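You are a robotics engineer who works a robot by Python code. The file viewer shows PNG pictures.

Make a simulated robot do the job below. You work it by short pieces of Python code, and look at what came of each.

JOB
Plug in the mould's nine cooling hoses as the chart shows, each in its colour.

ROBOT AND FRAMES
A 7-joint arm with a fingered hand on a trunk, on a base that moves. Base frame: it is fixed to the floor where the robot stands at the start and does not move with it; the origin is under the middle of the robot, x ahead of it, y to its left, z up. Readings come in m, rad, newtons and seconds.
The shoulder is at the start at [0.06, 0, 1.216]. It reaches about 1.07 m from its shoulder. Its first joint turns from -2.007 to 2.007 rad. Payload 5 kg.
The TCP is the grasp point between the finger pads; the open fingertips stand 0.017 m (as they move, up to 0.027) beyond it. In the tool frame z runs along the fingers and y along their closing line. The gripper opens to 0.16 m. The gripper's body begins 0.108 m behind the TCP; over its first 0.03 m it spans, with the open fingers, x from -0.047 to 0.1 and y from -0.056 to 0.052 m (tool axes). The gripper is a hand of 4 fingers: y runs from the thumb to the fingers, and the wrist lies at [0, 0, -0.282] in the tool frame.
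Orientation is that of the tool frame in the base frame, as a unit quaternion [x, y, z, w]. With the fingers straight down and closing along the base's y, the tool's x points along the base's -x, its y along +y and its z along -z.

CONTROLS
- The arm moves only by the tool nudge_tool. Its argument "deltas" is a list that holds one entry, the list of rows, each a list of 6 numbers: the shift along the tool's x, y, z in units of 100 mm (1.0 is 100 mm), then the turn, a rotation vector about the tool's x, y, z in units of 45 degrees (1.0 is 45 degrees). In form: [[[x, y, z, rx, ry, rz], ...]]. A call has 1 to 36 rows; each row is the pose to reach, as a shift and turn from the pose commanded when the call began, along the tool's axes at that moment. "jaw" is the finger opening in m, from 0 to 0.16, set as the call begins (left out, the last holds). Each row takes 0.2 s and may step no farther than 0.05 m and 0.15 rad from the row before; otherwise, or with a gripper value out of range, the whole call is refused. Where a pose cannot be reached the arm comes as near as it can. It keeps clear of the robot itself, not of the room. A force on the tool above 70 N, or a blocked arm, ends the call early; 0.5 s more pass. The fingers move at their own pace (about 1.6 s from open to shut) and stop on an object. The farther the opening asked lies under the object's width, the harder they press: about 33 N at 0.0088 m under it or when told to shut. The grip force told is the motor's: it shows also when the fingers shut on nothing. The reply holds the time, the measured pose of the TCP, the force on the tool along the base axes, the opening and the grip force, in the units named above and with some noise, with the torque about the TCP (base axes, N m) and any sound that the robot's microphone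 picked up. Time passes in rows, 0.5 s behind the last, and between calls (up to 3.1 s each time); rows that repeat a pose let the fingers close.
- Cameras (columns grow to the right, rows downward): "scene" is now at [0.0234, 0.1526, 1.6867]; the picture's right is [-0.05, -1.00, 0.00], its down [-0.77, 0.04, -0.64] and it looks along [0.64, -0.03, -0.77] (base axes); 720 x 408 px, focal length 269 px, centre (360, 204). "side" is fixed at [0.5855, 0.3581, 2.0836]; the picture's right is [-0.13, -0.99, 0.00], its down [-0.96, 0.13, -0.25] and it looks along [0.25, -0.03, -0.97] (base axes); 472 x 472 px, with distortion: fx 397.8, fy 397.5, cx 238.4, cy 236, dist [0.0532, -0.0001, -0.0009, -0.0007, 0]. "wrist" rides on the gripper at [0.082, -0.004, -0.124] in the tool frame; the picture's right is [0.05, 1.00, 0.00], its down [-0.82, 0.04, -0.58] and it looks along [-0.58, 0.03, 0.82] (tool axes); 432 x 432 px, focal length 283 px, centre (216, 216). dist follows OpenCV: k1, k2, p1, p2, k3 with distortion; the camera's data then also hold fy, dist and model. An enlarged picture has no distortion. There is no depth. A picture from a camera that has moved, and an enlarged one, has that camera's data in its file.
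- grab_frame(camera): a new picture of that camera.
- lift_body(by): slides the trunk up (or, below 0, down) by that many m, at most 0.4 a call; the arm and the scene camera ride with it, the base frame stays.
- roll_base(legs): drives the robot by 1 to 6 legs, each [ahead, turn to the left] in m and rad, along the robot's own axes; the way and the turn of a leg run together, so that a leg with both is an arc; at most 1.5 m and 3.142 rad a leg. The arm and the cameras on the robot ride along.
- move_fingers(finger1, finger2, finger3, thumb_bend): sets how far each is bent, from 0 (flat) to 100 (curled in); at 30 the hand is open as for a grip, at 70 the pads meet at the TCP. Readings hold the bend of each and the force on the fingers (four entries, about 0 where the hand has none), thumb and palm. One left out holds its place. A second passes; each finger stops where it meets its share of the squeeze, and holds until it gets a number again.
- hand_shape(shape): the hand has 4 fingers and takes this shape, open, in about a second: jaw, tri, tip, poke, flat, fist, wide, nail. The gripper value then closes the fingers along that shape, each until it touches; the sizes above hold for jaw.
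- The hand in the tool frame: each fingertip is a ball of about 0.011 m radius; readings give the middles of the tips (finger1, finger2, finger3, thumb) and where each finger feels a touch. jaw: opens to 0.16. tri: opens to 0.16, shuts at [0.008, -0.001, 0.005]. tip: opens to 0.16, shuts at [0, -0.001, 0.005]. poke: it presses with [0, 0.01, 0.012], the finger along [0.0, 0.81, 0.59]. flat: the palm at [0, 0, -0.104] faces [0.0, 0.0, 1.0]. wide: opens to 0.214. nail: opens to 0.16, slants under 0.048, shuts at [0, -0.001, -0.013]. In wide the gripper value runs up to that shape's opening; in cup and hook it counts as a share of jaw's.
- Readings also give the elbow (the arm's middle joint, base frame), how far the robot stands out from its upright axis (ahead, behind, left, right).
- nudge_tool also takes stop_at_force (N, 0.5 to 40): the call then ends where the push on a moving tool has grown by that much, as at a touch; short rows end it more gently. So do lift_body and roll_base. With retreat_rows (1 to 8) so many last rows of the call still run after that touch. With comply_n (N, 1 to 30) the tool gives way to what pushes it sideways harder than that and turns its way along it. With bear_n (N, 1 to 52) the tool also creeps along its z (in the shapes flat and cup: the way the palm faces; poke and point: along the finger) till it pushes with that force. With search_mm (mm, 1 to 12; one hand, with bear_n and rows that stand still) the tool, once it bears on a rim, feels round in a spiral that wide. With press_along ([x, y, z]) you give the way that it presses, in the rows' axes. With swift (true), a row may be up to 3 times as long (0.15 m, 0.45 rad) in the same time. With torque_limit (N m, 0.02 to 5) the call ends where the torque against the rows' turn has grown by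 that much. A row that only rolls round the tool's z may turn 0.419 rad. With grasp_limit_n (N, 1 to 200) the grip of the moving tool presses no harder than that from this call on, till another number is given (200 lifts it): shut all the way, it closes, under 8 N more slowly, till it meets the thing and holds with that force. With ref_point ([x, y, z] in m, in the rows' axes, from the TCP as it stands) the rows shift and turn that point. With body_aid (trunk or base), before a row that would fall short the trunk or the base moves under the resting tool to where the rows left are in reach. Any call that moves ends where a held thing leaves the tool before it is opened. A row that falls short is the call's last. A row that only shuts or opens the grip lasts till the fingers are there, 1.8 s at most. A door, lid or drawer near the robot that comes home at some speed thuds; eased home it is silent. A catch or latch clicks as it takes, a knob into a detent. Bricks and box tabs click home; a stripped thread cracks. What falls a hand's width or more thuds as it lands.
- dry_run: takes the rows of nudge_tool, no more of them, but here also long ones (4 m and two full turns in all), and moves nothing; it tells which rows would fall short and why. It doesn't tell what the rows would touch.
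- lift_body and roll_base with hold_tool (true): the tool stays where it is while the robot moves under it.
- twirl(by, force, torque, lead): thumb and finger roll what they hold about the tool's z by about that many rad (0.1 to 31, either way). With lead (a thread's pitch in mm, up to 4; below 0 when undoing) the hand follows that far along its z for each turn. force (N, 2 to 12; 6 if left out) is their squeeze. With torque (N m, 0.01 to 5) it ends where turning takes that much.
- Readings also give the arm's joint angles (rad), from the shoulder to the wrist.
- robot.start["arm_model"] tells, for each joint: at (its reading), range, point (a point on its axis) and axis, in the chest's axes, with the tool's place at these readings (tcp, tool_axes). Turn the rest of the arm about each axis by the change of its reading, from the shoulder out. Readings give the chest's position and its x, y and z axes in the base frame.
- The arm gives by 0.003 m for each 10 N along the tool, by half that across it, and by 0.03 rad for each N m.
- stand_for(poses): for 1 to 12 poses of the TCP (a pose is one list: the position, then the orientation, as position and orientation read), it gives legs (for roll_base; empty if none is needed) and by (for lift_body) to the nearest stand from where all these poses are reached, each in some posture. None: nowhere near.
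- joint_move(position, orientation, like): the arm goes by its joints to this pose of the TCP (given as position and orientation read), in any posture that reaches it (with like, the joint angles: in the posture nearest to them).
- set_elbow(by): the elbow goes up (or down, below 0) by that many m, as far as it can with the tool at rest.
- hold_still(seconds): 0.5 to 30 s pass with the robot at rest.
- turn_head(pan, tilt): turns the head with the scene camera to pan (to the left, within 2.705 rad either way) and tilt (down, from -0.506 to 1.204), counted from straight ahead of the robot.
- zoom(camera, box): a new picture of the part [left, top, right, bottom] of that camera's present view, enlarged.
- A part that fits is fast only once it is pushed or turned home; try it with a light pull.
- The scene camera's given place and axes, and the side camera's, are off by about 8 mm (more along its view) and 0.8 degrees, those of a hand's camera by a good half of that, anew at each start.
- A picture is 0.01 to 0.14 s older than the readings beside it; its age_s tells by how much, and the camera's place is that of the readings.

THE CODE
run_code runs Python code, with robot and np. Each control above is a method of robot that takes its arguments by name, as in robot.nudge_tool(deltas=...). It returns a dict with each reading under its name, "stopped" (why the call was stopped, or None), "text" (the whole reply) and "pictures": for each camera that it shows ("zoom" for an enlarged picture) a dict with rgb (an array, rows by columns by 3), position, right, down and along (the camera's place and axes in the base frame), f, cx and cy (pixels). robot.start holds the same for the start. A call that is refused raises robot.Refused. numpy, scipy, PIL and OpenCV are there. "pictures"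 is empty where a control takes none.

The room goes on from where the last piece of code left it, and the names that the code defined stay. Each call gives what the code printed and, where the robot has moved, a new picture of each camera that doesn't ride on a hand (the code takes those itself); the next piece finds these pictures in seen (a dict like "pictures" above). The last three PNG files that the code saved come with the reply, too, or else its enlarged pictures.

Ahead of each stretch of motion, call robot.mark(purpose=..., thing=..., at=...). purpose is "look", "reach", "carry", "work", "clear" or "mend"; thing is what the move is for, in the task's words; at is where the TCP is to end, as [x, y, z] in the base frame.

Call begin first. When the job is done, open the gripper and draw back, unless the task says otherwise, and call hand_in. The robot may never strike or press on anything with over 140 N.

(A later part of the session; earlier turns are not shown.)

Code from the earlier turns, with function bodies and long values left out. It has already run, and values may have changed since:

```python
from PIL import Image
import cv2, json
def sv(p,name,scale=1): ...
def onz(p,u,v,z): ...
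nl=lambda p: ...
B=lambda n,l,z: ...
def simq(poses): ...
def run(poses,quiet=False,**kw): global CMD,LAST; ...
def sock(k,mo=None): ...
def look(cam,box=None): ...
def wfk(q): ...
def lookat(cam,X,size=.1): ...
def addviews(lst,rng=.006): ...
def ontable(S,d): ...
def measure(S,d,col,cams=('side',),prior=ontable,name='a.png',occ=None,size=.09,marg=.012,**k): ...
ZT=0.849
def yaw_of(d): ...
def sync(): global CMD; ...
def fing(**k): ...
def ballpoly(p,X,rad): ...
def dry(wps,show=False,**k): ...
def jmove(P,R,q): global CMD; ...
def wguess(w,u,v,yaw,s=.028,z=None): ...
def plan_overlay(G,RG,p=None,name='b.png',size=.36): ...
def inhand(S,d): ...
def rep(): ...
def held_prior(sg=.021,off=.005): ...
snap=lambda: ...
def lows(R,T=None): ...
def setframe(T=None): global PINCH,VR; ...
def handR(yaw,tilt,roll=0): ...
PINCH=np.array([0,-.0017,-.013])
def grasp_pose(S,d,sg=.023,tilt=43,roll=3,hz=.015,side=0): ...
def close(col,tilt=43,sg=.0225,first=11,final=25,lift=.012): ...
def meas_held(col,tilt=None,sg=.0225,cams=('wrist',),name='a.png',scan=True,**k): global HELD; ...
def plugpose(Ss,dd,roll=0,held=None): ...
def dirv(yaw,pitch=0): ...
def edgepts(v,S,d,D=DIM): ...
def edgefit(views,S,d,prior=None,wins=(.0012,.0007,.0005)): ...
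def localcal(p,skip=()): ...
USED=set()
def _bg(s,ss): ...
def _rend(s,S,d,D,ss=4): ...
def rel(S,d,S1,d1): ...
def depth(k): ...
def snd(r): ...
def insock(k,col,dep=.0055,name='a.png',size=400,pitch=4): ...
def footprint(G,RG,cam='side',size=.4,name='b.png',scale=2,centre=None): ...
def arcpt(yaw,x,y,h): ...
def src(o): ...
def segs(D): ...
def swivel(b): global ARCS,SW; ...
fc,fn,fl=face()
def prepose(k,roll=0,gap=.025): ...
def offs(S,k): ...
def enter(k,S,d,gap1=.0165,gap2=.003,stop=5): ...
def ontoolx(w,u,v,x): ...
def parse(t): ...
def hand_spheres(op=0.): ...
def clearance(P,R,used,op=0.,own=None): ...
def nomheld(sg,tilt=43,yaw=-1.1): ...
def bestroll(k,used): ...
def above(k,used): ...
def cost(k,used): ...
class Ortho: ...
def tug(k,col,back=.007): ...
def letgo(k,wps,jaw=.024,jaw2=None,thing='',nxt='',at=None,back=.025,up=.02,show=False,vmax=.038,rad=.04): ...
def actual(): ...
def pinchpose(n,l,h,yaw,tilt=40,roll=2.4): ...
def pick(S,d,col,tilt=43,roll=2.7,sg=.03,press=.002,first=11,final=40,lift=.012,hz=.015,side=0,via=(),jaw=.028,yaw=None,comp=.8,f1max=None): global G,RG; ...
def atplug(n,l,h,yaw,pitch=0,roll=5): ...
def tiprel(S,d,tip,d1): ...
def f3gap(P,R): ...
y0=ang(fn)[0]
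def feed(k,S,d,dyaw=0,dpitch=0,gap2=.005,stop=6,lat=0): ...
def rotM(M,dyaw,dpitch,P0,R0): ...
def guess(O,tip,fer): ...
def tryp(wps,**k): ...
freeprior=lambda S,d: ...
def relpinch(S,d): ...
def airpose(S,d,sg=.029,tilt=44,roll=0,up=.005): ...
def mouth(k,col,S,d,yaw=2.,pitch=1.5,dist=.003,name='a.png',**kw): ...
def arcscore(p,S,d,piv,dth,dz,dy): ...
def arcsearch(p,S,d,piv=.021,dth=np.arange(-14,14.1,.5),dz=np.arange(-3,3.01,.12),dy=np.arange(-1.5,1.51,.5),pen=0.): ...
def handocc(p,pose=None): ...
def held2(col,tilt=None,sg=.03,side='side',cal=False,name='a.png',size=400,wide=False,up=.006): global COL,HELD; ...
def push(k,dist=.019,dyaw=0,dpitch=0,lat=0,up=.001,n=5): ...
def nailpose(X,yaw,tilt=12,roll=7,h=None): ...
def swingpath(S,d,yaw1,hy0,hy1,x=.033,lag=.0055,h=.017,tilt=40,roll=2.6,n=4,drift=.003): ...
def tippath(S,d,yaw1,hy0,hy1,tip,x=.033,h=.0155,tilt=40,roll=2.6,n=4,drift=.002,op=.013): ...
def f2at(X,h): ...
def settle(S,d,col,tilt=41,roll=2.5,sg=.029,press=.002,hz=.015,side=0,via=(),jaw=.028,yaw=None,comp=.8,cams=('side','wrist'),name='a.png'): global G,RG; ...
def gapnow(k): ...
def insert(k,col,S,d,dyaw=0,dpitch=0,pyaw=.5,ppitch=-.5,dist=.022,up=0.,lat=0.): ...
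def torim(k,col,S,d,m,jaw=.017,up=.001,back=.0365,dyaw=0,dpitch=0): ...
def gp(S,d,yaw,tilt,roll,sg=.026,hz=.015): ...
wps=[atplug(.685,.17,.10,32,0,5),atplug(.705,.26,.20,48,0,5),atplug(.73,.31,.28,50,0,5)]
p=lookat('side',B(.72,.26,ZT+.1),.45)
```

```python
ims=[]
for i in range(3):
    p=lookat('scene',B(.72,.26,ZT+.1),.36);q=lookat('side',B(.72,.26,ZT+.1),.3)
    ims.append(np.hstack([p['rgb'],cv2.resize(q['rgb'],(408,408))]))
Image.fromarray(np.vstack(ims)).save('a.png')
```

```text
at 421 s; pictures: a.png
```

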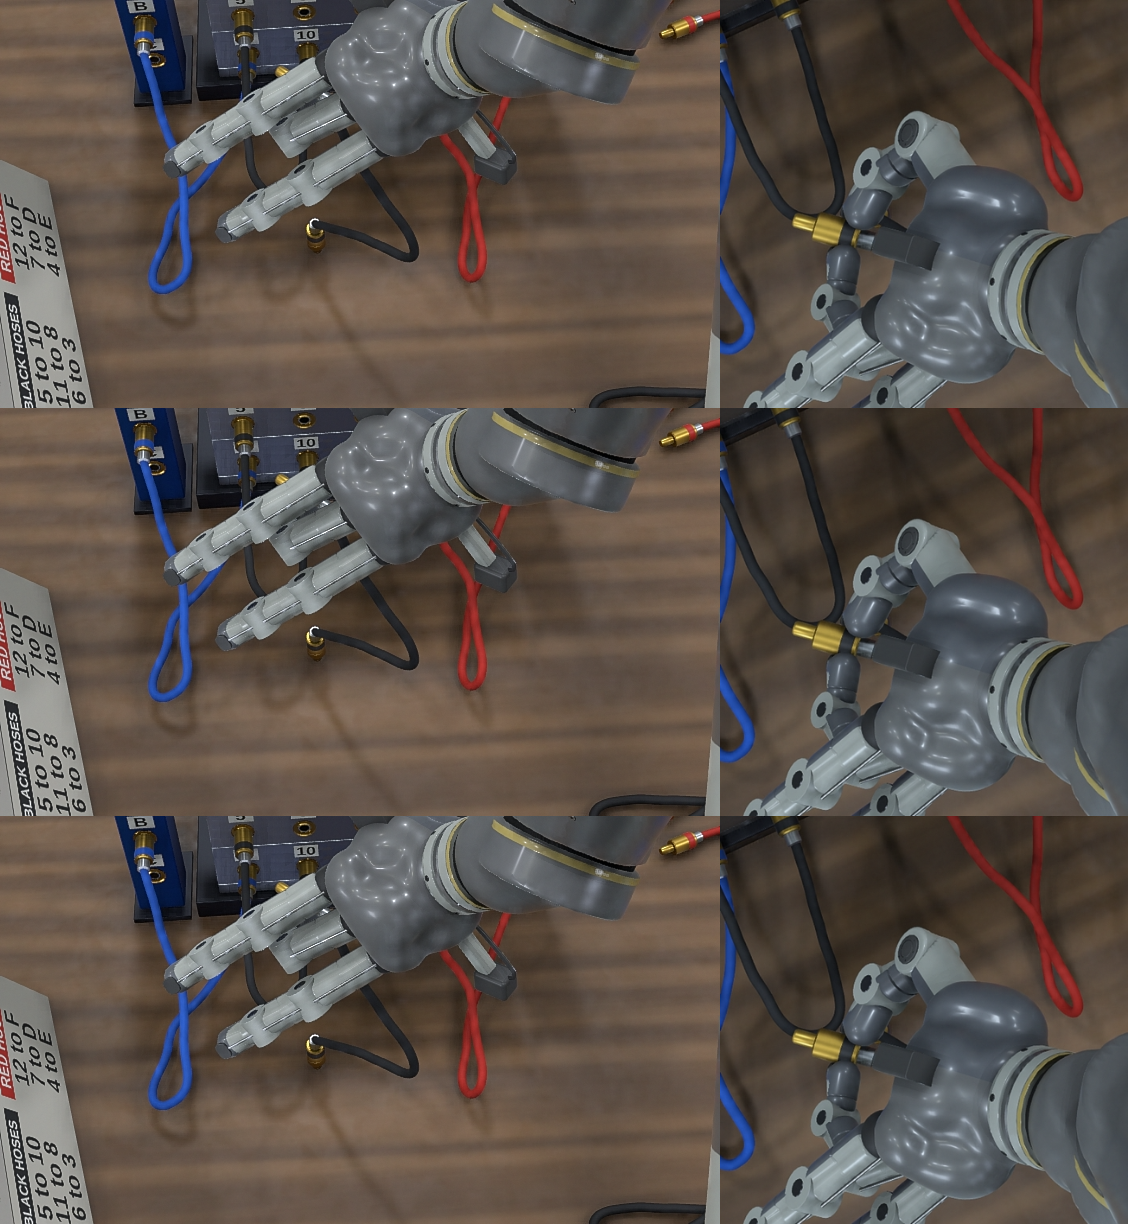

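```python
def ray(q,u,v):
    d=q['along']+q['right']*(u-q['cx'])/q['f']+q['down']*(v-q['cy'])/q['f'];return np.array(q['position']),d/np.linalg.norm(d)
for nm_,(u,v) in dict(fer=(315,224),tip=(317,252),apex=(414,258)).items():
    print(nm_,[tuple(nl(onz(p,u,v,ZT+h)).round(3)[:2].tolist())+(h,) for h in (0,.03,.06,.09,.12,.15,.18)])
S,d,im=held2('k',name='a.png');print(nl(S-d*.037))
```

```text
fer [(0.76, 0.302, 0), (0.743, 0.302, 0.03), (0.726, 0.301, 0.06), (0.709, 0.301, 0.09), (0.692, 0.3, 0.12), (0.675, 0.3, 0.15), (0.658, 0.299, 0.18)]
tip [(0.73, 0.302, 0), (0.713, 0.301, 0.03), (0.697, 0.301, 0.06), (0.681, 0.3, 0.09), (0.665, 0.3, 0.12), (0.649, 0.299, 0.15), (0.633, 0.299, 0.18)]
apex [(0.716, 0.21, 0), (0.7, 0.213, 0.03), (0.684, 0.215, 0.06), (0.669, 0.217, 0.09), (0.653, 0.22, 0.12), (0.637, 0.222, 0.15), (0.622, 0.224, 0.18)]
plug [0.7293 0.3086 1.1284] (46.3, 0.7) (32.0, 1.0, -0.1, 0.0, 'alt', 20.8) (28.8, -0.2, 0.1, 0.4) | back 25.4 up 6.6, y -1.0, tilt 41.5 yaw -1.7
[0.7038 0.2818 1.1279]
at 421 s; pictures: a.png
```

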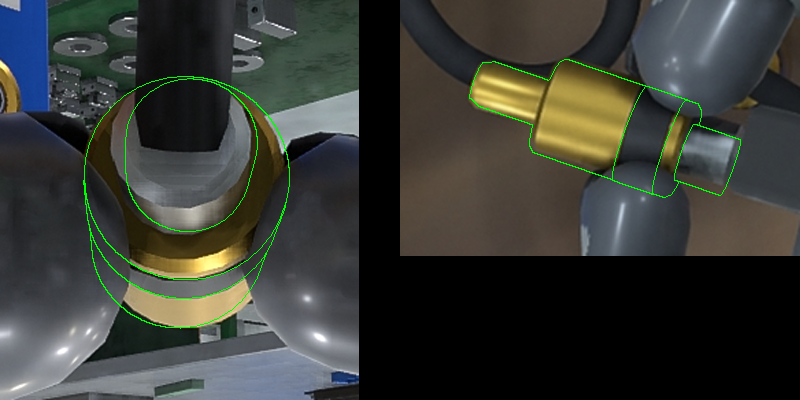

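```python
for yw in (70,90,110,130):
    print(yw);ps=tryp([pinchpose(.76,.25,.15,40,42,3),pinchpose(.745,.26,.06,yw,42,3),pinchpose(.745,.26,.015,yw,42,3)],rad=.03,vmax=.045,wmax=.14)
```

```text
70
11 every row is in reach
[[ 0.04  0.53  0.07  2.32 -1.07 -0.66 -0.88  0.  ]
 [ 0.05  0.7   0.04  2.25 -0.92 -0.71 -1.01  0.  ]
 [ 0.06  0.91  0.02  2.11 -0.86 -0.77 -1.09  0.  ]
 [ 0.08  1.06 -0.01  1.95 -1.18 -0.83 -1.01  0.  ]
 [ 0.06  1.2  -0.04  1.77 -1.39 -0.9  -0.94  0.  ]
 [ 0.06  1.29 -0.04  1.7  -1.38 -0.9  -0.96  0.  ]]
90
13 every row is in reach
[[ 0.04  0.53  0.07  2.32 -1.06 -0.66 -0.88  0.  ]
 [ 0.05  0.72  0.04  2.24 -0.91 -0.72 -1.02  0.  ]
 [ 0.07  0.92  0.02  2.1  -0.9  -0.77 -1.07  0.  ]
 [ 0.09  1.02 -0.01  1.94 -1.28 -0.83 -0.94  0.  ]
 [ 0.06  1.13 -0.06  1.75 -1.55 -0.96 -0.82  0.  ]
 [ 0.02  1.25 -0.09  1.56 -1.72 -1.09 -0.75  0.  ]
 [ 0.02  1.34 -0.09  1.48 -1.71 -1.08 -0.77  0.  ]]
110
16 every row is in reach
[[ 0.04  0.53  0.07  2.32 -1.06 -0.66 -0.88  0.  ]
 [ 0.05  0.71  0.04  2.24 -0.91 -0.71 -1.02  0.  ]
 [ 0.07  0.91  0.02  2.11 -0.88 -0.77 -1.08  0.  ]
 [ 0.09  0.99 -0.    1.96 -1.26 -0.82 -0.93  0.  ]
 [ 0.07  1.08 -0.05  1.8  -1.54 -0.95 -0.8   0.  ]
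 [ 0.03  1.17 -0.09  1.61 -1.74 -1.1  -0.71  0.  ]
 [-0.02  1.28 -0.12  1.42 -1.88 -1.26 -0.66  0.  ]
 [-0.03  1.39 -0.12  1.28 -1.92 -1.31 -0.66  0.  ]]
130
18 every row is in reach
[[ 0.04  0.53  0.07  2.32 -1.06 -0.66 -0.88  0.  ]
 [ 0.05  0.72  0.04  2.24 -0.91 -0.72 -1.02  0.  ]
 [ 0.07  0.91  0.02  2.1  -0.91 -0.77 -1.07  0.  ]
 [ 0.1   0.99 -0.01  1.95 -1.31 -0.83 -0.9   0.  ]
 [ 0.07  1.07 -0.06  1.78 -1.59 -0.97 -0.76  0.  ]
 [ 0.03  1.16 -0.1   1.59 -1.79 -1.14 -0.68  0.  ]
 [-0.02  1.26 -0.11  1.39 -1.93 -1.31 -0.63  0.  ]
 [-0.06  1.36 -0.12  1.19 -2.04 -1.49 -0.61  0.  ]
 [-0.08  1.48 -0.12  1.03 -2.07 -1.55 -0.61  0.  ]]
at 421 s; pictures: scene, side
```

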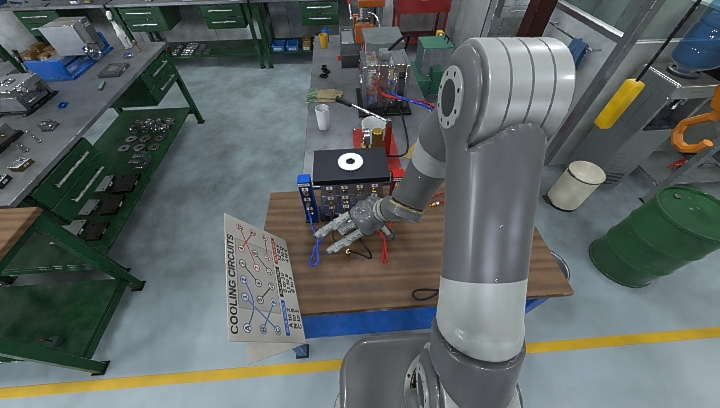

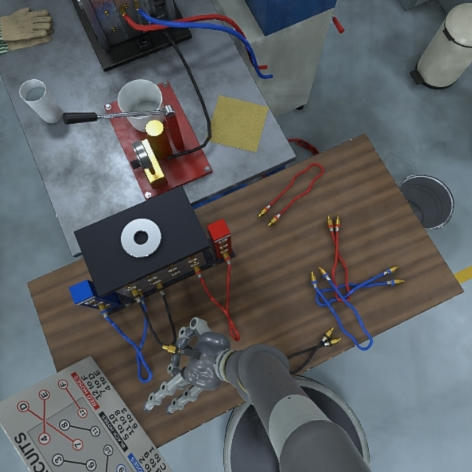

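```python
for roll in (-6,-3,-1,1,3,6,10,50,60):
    o=[]
    for gap in (.03,.015,0,-.004):
        P,R=plugpose(sock('11')-fn*gap,dirv(y0+1,1.5),roll);o+= [(a,b) for a,b in clearance(P,R,USED,0,own='11') if 'face' not in b][:3]
    o=sorted(o);seen_=set();o=[(round(float(a)*1e3,1),b) for a,b in o if not (b in seen_ or seen_.add(b))]
    print(roll,o[:4])
def atfer(n,l,h,yaw,pitch=0,roll=5): return plugpose(B(n,l,ZT+h)+dirv(yaw,pitch)*.037,dirv(yaw,pitch),roll)
w1=[atfer(.754,.252,.268,42),atfer(.754,.252,.252,42),atfer(.73,.242,.225,40),atfer(.712,.236,.18,36)]
ps=tryp(w1,rad=.01,vmax=.015)
```

```text
-6 [(-2.7, 'f3-9'), (-1.6, 'f2-10'), (4.6, 'th-12')]
-3 [(0.1, 'f2-10'), (2.3, 'th-12'), (3.1, 'f3-9'), (11.4, 'f3-5')]
-1 [(0.9, 'th-12'), (1.3, 'f2-10'), (1.4, 'f3-5'), (11.1, 'f3-9')]
1 [(-0.6, 'f3-5'), (-0.6, 'th-12'), (-0.5, 'f1-9'), (7.3, 'f2-10')]
3 [(-2.8, 'f3-5'), (-2.2, 'th-12'), (-1.8, 'f1-9'), (8.3, 'f2-10')]
6 [(-6.3, 'f3-5'), (-4.4, 'th-12'), (-1.8, 'f1-9'), (10.0, 'f2-10')]
10 [(-11.6, 'f3-5'), (-7.2, 'th-12'), (-0.1, 'f1-9'), (12.4, 'f2-10')]
50 [(2.5, 'th-12'), (8.4, 'th-base'), (24.0, 'th-bench')]
60 [(4.4, 'th-base'), (10.9, 'th-12'), (12.2, 'th-bench')]
12 every row is in reach
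[[ 0.05  0.51  0.08  2.31 -1.11 -0.65 -0.83  0.  ]
 [ 0.06  0.55  0.07  2.25 -1.14 -0.63 -0.79  0.  ]
 [ 0.07  0.59  0.06  2.2  -1.15 -0.63 -0.78  0.  ]
 [ 0.07  0.63  0.04  2.24 -1.02 -0.66 -0.9   0.  ]
 [ 0.06  0.68  0.02  2.28 -0.87 -0.71 -1.02  0.  ]
 [ 0.04  0.74  0.01  2.3  -0.72 -0.77 -1.12  0.  ]]
at 421 s; pictures: scene, side
```

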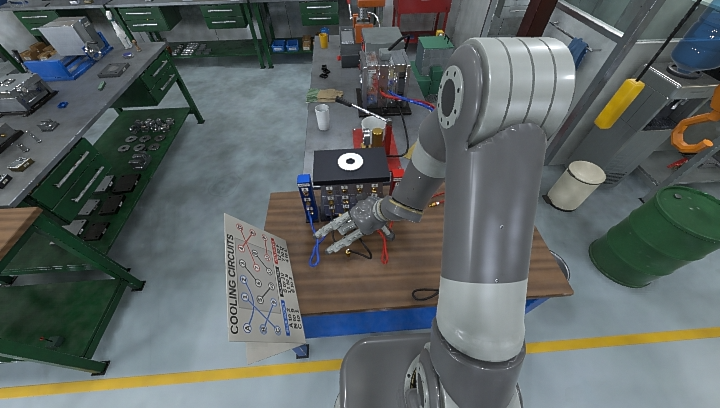

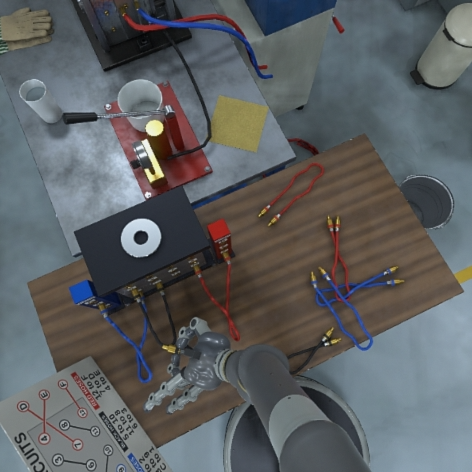

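```python
r=run(dry(w1,rad=.01,vmax=.013))
p=lookat('scene',B(.74,.26,ZT+.05),.36);sv(p,'a.png');O=Ortho(.75,.25,.3);O.show('b.png')
```

```text
t 423.7 nl [0.7266 0.2478 1.0272] err [-0.9134 -1.1393  0.7731] F [-0.4 -0.1 -0.6] T [ 0.01 -0.04  0.01] gap 0.1257 grip 27.0 q [ 0.04  0.77  0.    2.3  -0.67 -0.8  -1.16]
at 425 s; pictures: scene, side, a.png, b.png
```

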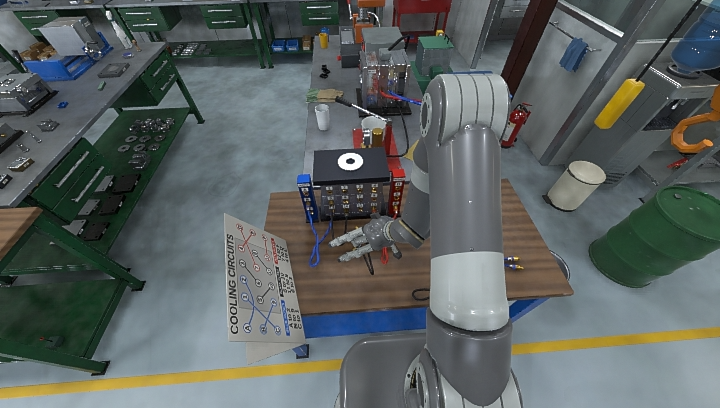

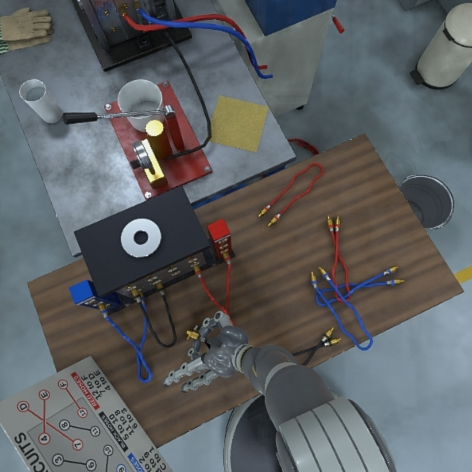

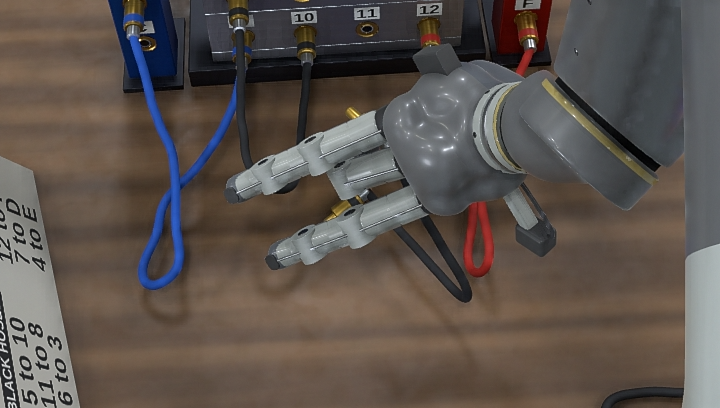

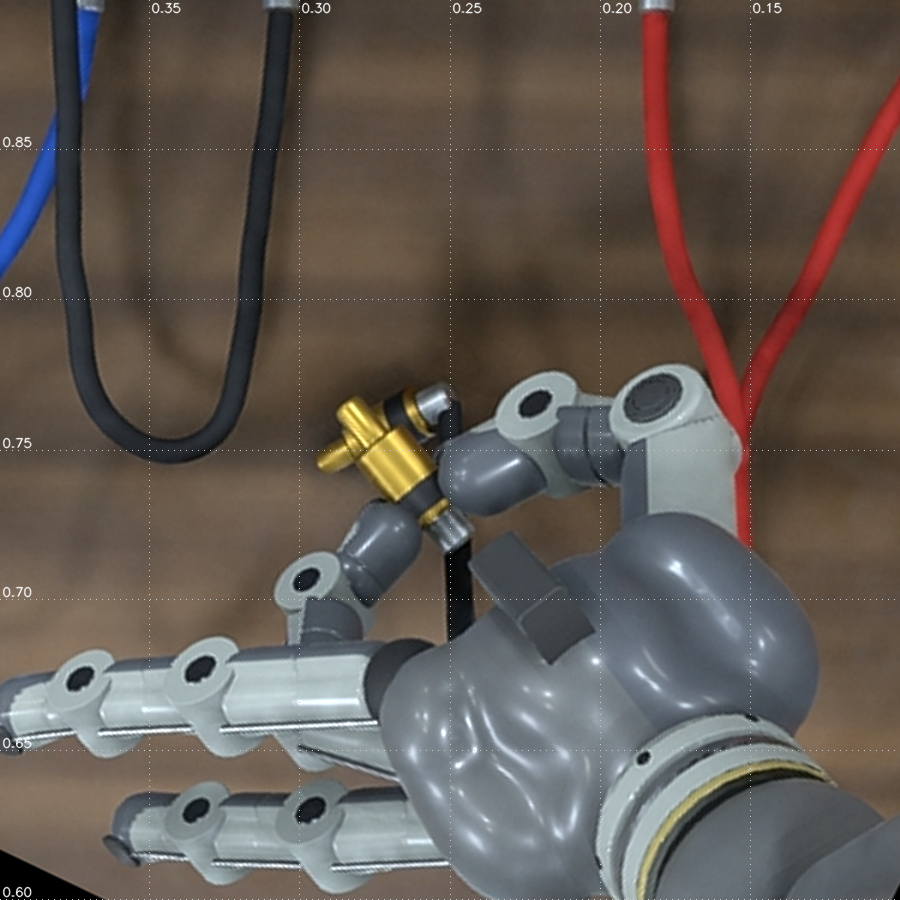

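```python
p=lookat('scene',B(.74,.26,ZT+.05),.3);sv(p,'a.png');O=Ortho(.72,.25,.3);O.show('b.png');sv(look('wrist'),'c.png',1.5)
```

```text
at 427 s; pictures: a.png, b.png, c.png
```

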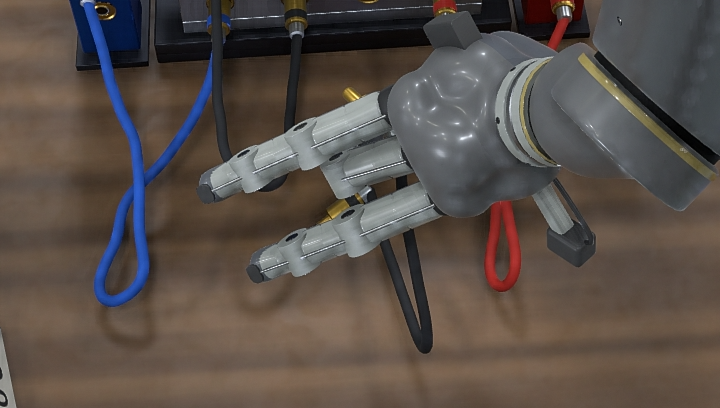

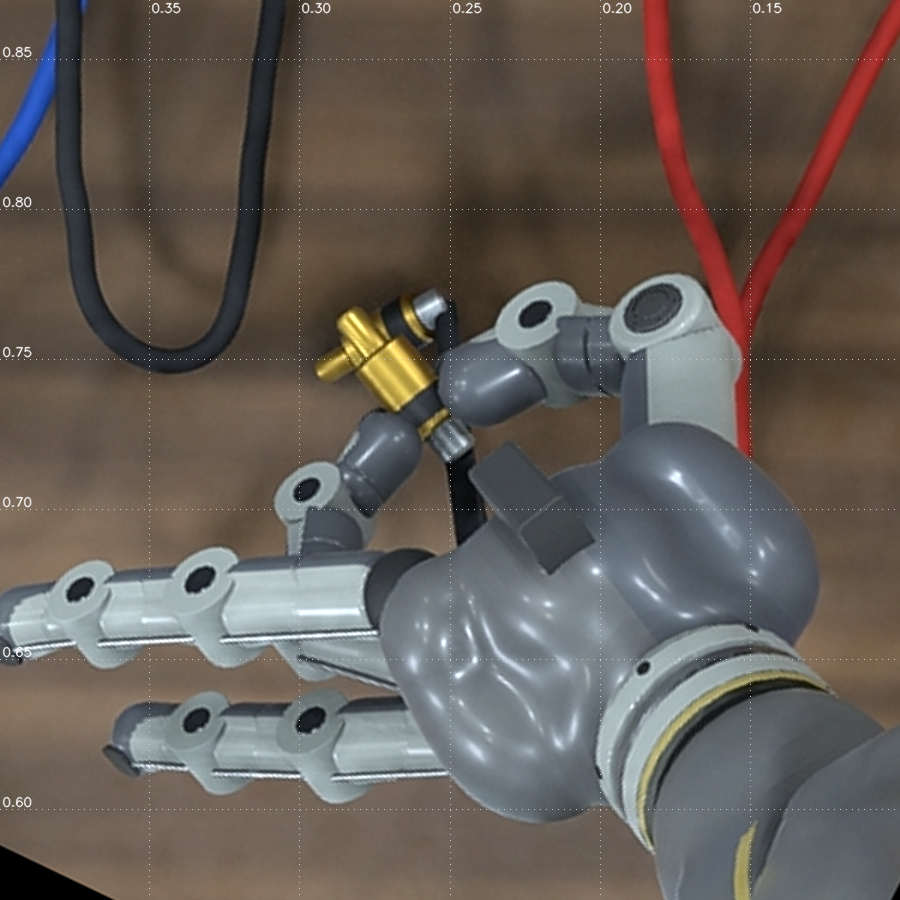

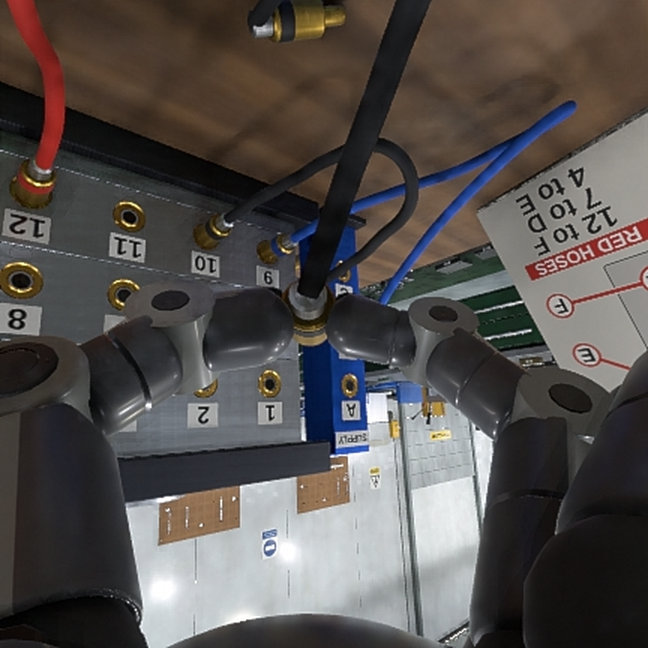

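```python
w2=[atfer(.683,.232,.184,33,0,8),atfer(.683,.230,.175,30,0,12),atfer(.72,.22,.145,22,0,28)]
ps=tryp(w2+[atfer(.78,.21,.12,10,1,45),atfer(.83,.228,.085,2,2,55),plugpose(sock('11')-fn*.03,dirv(y0+.2,2.9),55)],rad=.02,vmax=.02)
r=run(dry(w2,rad=.004,vmax=.012))
p=lookat('scene',B(.74,.26,ZT+.05),.3);sv(p,'a.png');O=Ortho(.72,.25,.3);O.show('b.png');sv(look('wrist'),'c.png',1.5)
```

```text
14 every row is in reach
[[ 0.05  0.76  0.01  2.34 -0.64 -0.81 -1.15  0.  ]
 [ 0.16  0.81  0.05  2.33 -0.68 -0.87 -1.01  0.  ]
 [ 0.3   0.94  0.13  2.19 -0.86 -0.89 -0.74  0.  ]
 [ 0.4   1.07  0.19  2.06 -0.93 -0.94 -0.54  0.  ]
 [ 0.47  1.19  0.24  1.93 -0.94 -0.98 -0.4   0.  ]
 [ 0.49  1.31  0.3   1.82 -0.9  -1.01 -0.34  0.  ]
 [ 0.47  1.41  0.33  1.7  -0.86 -1.01 -0.33  0.  ]]
t 428.7 nl [0.7362 0.2288 0.9927] err [-1.6413 -0.8254  0.5537] F [ 0.3  0.5 -0.9] T [ 0.03  0.   -0.02] gap 0.1257 grip 26.7 q [ 0.31  0.95  0.13  2.17 -0.9  -0.89 -0.7 ]
at 429 s; pictures: scene, side, a.png, b.png, c.png
```

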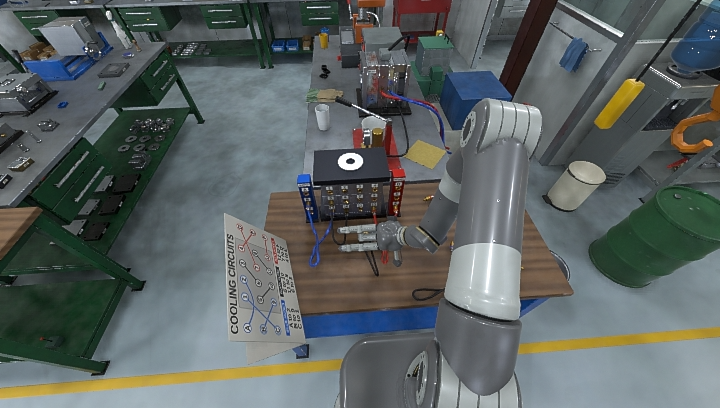

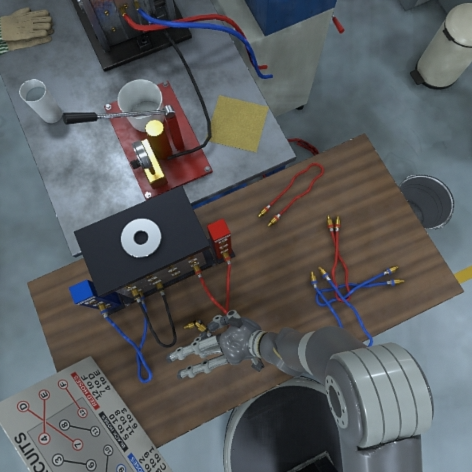

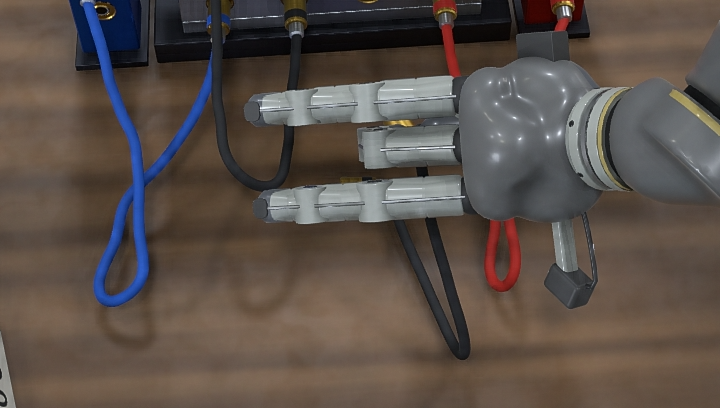

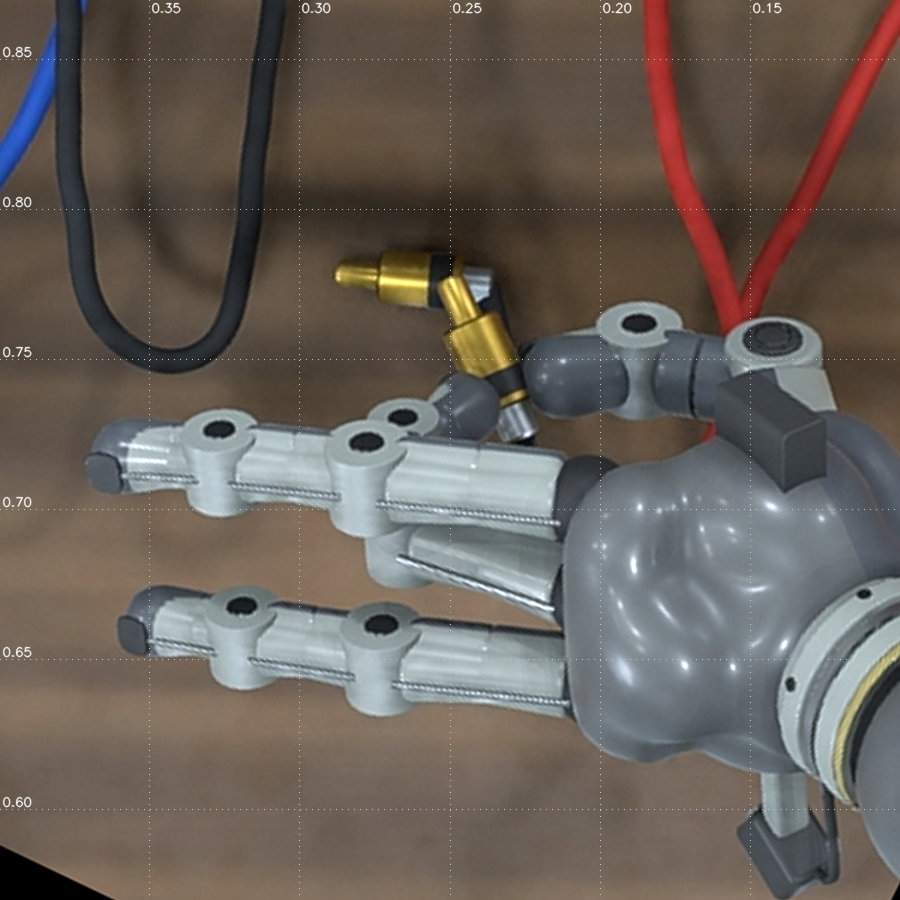

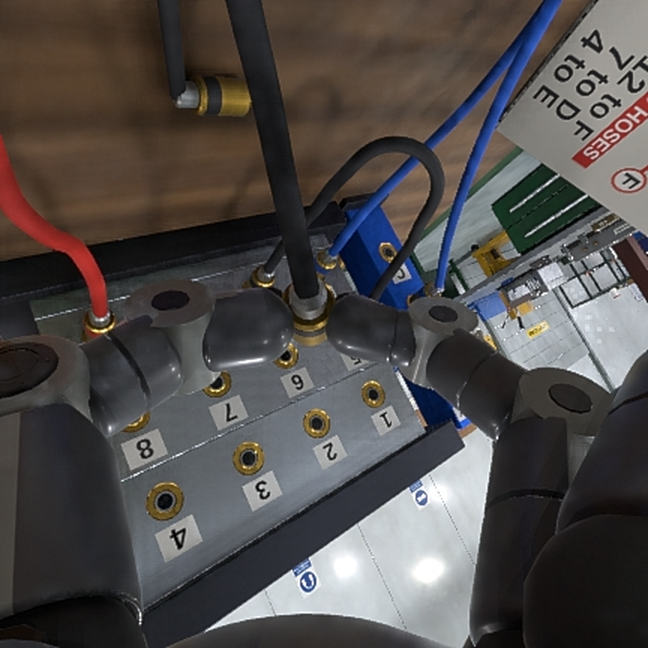

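```python
print(PINCH,HELD)
for yw,tl in ((180,20),(165,22),(150,25)):
    print(yw);ps=tryp([pinchpose(.76,.24,.14,45,38,8),pinchpose(.74,.24,.12,100,30,5),pinchpose(.735,.24,.08,yw,tl,3),pinchpose(.735,.24,.015,yw,tl,3)],rad=.03,vmax=.045,wmax=.14)
    p_,R_,pts=wfk(simq(ps)[-1][:7]);print([nl(x).round(3).tolist() for x in pts[3:]])
```

```text
[ 0.     -0.0017 -0.013 ] (array([-0.0143, -0.0016,  0.0091]), array([-0.7479, -0.029 ,  0.6632]))
180
25 every row is in reach
[[ 0.29  0.95  0.12  2.16 -0.9  -0.87 -0.72  0.  ]
 [ 0.21  0.94  0.07  2.1  -1.03 -0.81 -0.75  0.  ]
 [ 0.11  0.93  0.01  2.01 -1.23 -0.73 -0.77  0.  ]
 [ 0.06  0.96 -0.05  1.9  -1.54 -0.8  -0.65  0.  ]
 [-0.01  1.   -0.11  1.79 -1.76 -0.92 -0.57  0.  ]
 [-0.07  1.04 -0.16  1.67 -1.93 -1.04 -0.54  0.  ]
 [-0.13  1.08 -0.19  1.57 -2.06 -1.13 -0.58  0.  ]
 [-0.18  1.13 -0.2   1.48 -2.17 -1.2  -0.68  0.  ]
 [-0.23  1.16 -0.22  1.42 -2.27 -1.22 -0.8   0.  ]
 [-0.29  1.18 -0.23  1.39 -2.38 -1.22 -0.94  0.  ]
 [-0.35  1.18 -0.24  1.39 -2.5  -1.17 -1.11  0.  ]
 [-0.39  1.24 -0.25  1.38 -2.58 -1.09 -1.23  0.  ]
 [-0.38  1.33 -0.24  1.31 -2.58 -1.06 -1.24  0.  ]]
[[0.588, 0.268, 1.43], [0.686, 0.278, 1.342], [0.827, 0.267, 1.115], [0.803, 0.26, 1.05]]
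165
23 every row is in reach
[[ 0.29  0.95  0.12  2.16 -0.9  -0.87 -0.72  0.  ]
 [ 0.21  0.94  0.07  2.1  -1.03 -0.8  -0.75  0.  ]
 [ 0.11  0.93  0.01  2.01 -1.23 -0.73 -0.77  0.  ]
 [ 0.06  0.96 -0.05  1.9  -1.54 -0.81 -0.65  0.  ]
 [-0.01  1.   -0.11  1.78 -1.77 -0.93 -0.57  0.  ]
 [-0.07  1.04 -0.16  1.67 -1.93 -1.04 -0.54  0.  ]
 [-0.13  1.09 -0.19  1.56 -2.06 -1.14 -0.58  0.  ]
 [-0.18  1.13 -0.2   1.48 -2.17 -1.2  -0.68  0.  ]
 [-0.23  1.17 -0.22  1.41 -2.28 -1.22 -0.8   0.  ]
 [-0.3   1.19 -0.23  1.38 -2.39 -1.21 -0.94  0.  ]
 [-0.34  1.26 -0.24  1.34 -2.47 -1.16 -1.05  0.  ]
 [-0.33  1.34 -0.23  1.27 -2.46 -1.14 -1.06  0.  ]]
[[0.596, 0.248, 1.423], [0.695, 0.254, 1.337], [0.839, 0.24, 1.112], [0.812, 0.239, 1.047]]
150
21 every row is in reach
[[ 0.29  0.95  0.12  2.16 -0.9  -0.87 -0.72  0.  ]
 [ 0.21  0.94  0.07  2.1  -1.03 -0.8  -0.75  0.  ]
 [ 0.11  0.93  0.01  2.01 -1.23 -0.73 -0.77  0.  ]
 [ 0.06  0.96 -0.05  1.9  -1.54 -0.81 -0.64  0.  ]
 [-0.01  1.   -0.11  1.78 -1.77 -0.93 -0.57  0.  ]
 [-0.07  1.04 -0.16  1.67 -1.94 -1.04 -0.54  0.  ]
 [-0.13  1.09 -0.19  1.56 -2.07 -1.14 -0.58  0.  ]
 [-0.18  1.15 -0.2   1.46 -2.18 -1.21 -0.68  0.  ]
 [-0.23  1.19 -0.21  1.39 -2.28 -1.24 -0.79  0.  ]
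 [-0.27  1.27 -0.22  1.32 -2.35 -1.22 -0.9   0.  ]
 [-0.26  1.36 -0.21  1.25 -2.35 -1.2  -0.91  0.  ]]
[[0.603, 0.223, 1.417], [0.703, 0.225, 1.331], [0.846, 0.206, 1.106], [0.817, 0.215, 1.043]]
at 429 s; pictures: scene, side
```

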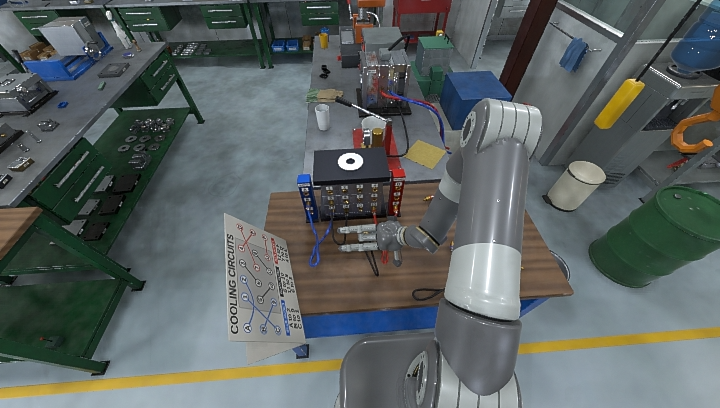

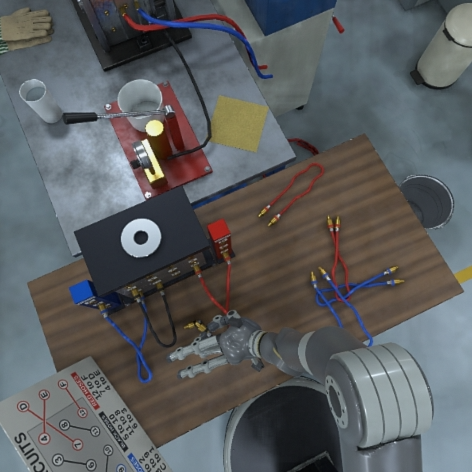

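```python
w3=[atfer(.695,.228,.22,50,0,12),atfer(.665,.235,.268,80,0,5)]
robot.mark(purpose='carry',thing='black hose plug to port 11, laying its other plug in the lane',at=plugpose(sock('11'),dirv(y0,2.9),55)[0].tolist())
r=run(dry(w3,rad=.03,vmax=.018,wmax=.09,show=True))
p=lookat('scene',B(.70,.24,ZT+.1),.4);sv(p,'a.png')
```

```text
13 rows
[[ 0.3   0.92  0.12  2.18 -0.93 -0.88 -0.72  0.  ]
 [ 0.24  0.8   0.07  2.21 -1.14 -0.84 -0.73  0.  ]
 [ 0.18  0.69  0.02  2.22 -1.37 -0.84 -0.71  0.  ]
 [ 0.15  0.64 -0.01  2.19 -1.6  -0.93 -0.67  0.  ]
 [ 0.11  0.6  -0.04  2.15 -1.77 -1.02 -0.65  0.  ]]
t 431.8 nl [0.6663 0.2551 1.1146] err [-0.8702 -0.0219  0.1731] F [ 0.2  0.3 -0.9] T [ 0.03  0.   -0.01] gap 0.1257 grip 26.8 q [ 0.1   0.61 -0.06  2.14 -1.77 -1.03 -0.65]
at 432 s; pictures: scene, side, a.png
```

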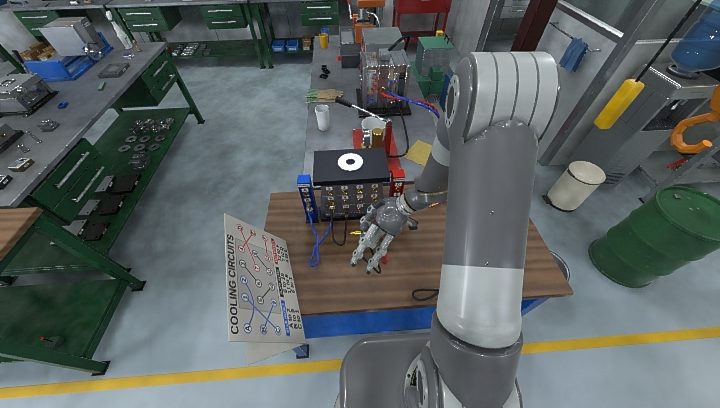

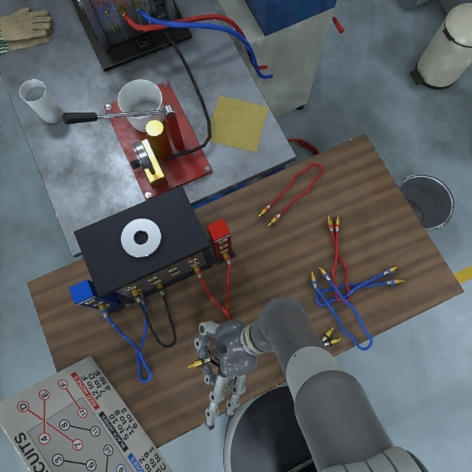

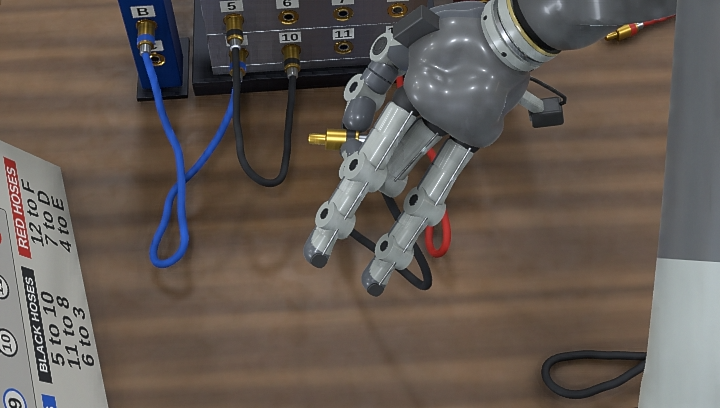

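```python
p=lookat('scene',B(.70,.24,ZT+.1),.4);sv(p,'a.png');O=Ortho(.70,.22,.36);O.show('b.png')
```

```text
at 433 s; pictures: a.png, b.png
```

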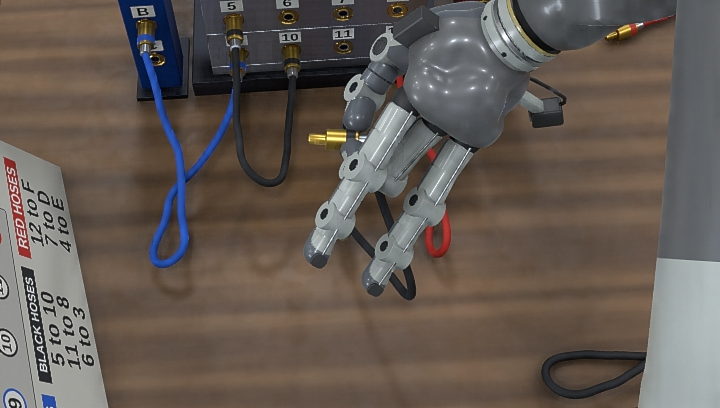

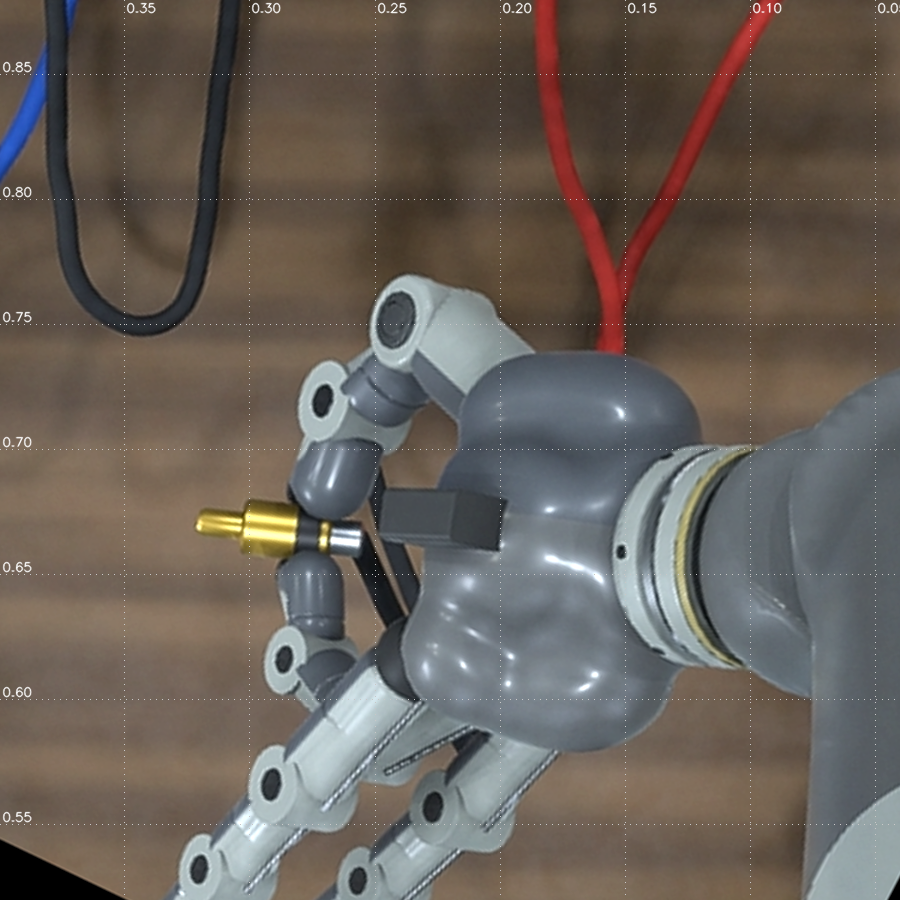

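```python
sv(look('wrist'),'a.png',1.5)
p=lookat('scene',B(.68,.24,ZT+.08),.2);sv(p,'b.png');q=lookat('side',B(.69,.24,ZT+.05),.16);sv(q,'c.png',1.5)
```

```text
at 433 s; pictures: a.png, b.png, c.png
```

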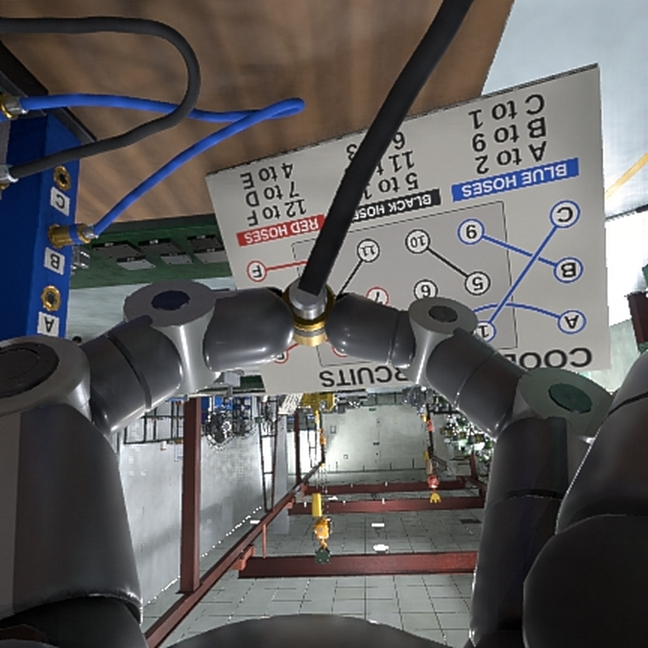

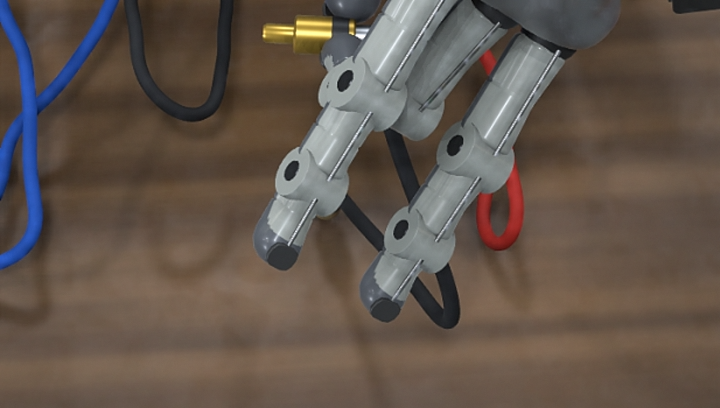

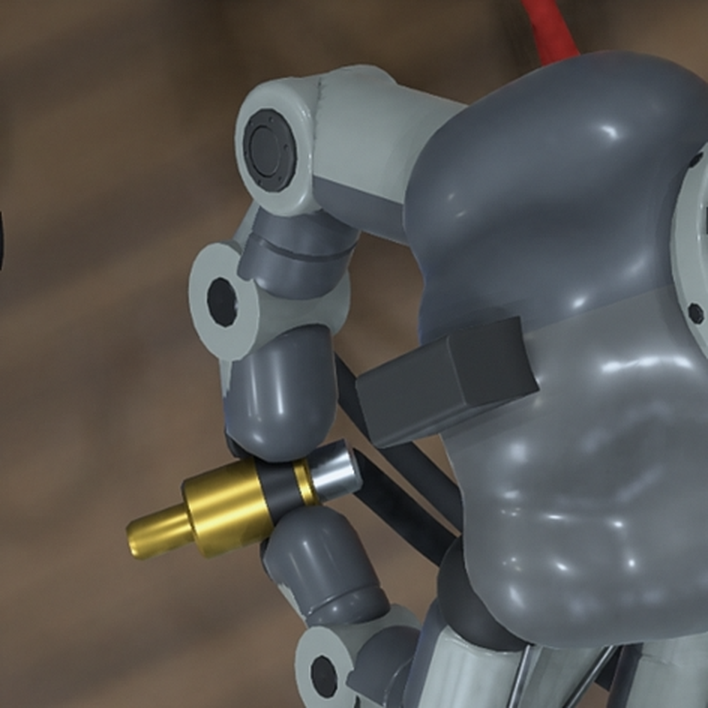

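```python
w4=[atfer(.64,.21,.235,70,0,5),atfer(.675,.15,.208,50,0,10),atfer(.75,.15,.197,28,0,18),atfer(.81,.195,.17,10,1,28)]
r=run(dry(w4,rad=.04,vmax=.016,wmax=.09,show=True))
```

```text
19 rows
[[ 0.12  0.61 -0.05  2.19 -1.72 -0.99 -0.71  0.  ]
 [ 0.19  0.65 -0.05  2.27 -1.55 -0.92 -0.85  0.  ]
 [ 0.26  0.7  -0.06  2.25 -1.45 -0.92 -0.82  0.  ]
 [ 0.3   0.75 -0.03  2.2  -1.33 -0.89 -0.74  0.  ]
 [ 0.31  0.79  0.02  2.14 -1.19 -0.84 -0.64  0.  ]
 [ 0.31  0.86  0.09  2.09 -0.98 -0.8  -0.61  0.  ]
 [ 0.29  0.93  0.15  2.04 -0.76 -0.79 -0.61  0.  ]]
t 437.2 nl [0.8271 0.2025 1.0164] err [-2.4456  1.8422 -1.0987] F [-0.3 -0.9 -0.8] T [0.01 0.02 0.01] gap 0.1257 grip 26.5 q [ 0.29  0.93  0.15  2.04 -0.78 -0.78 -0.61]
at 437 s; pictures: scene, side
```

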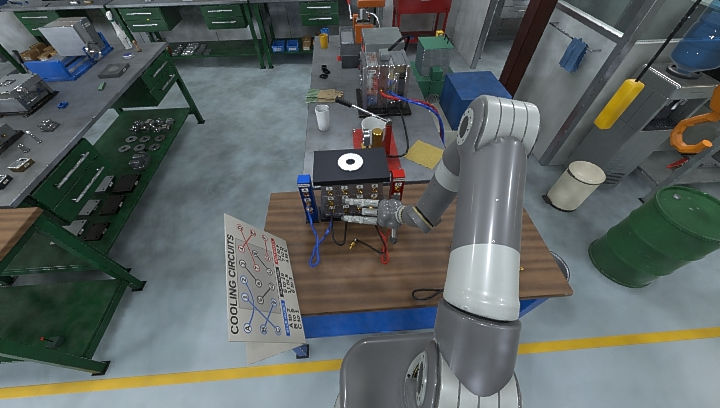

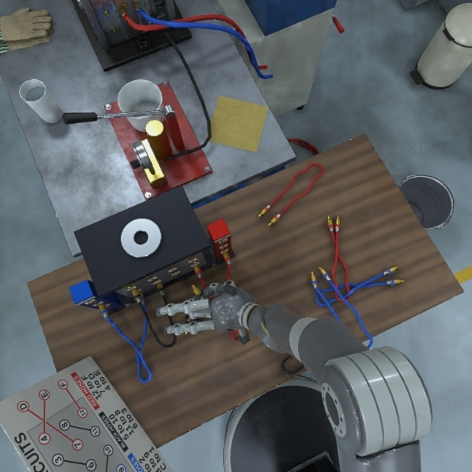

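```python
p=lookat('scene',B(.74,.24,ZT+.06),.32);sv(p,'a.png');O=Ortho(.76,.22,.36);O.show('b.png');sv(look('wrist'),'c.png',1.5)
```

```text
at 438 s; pictures: a.png, b.png, c.png
```

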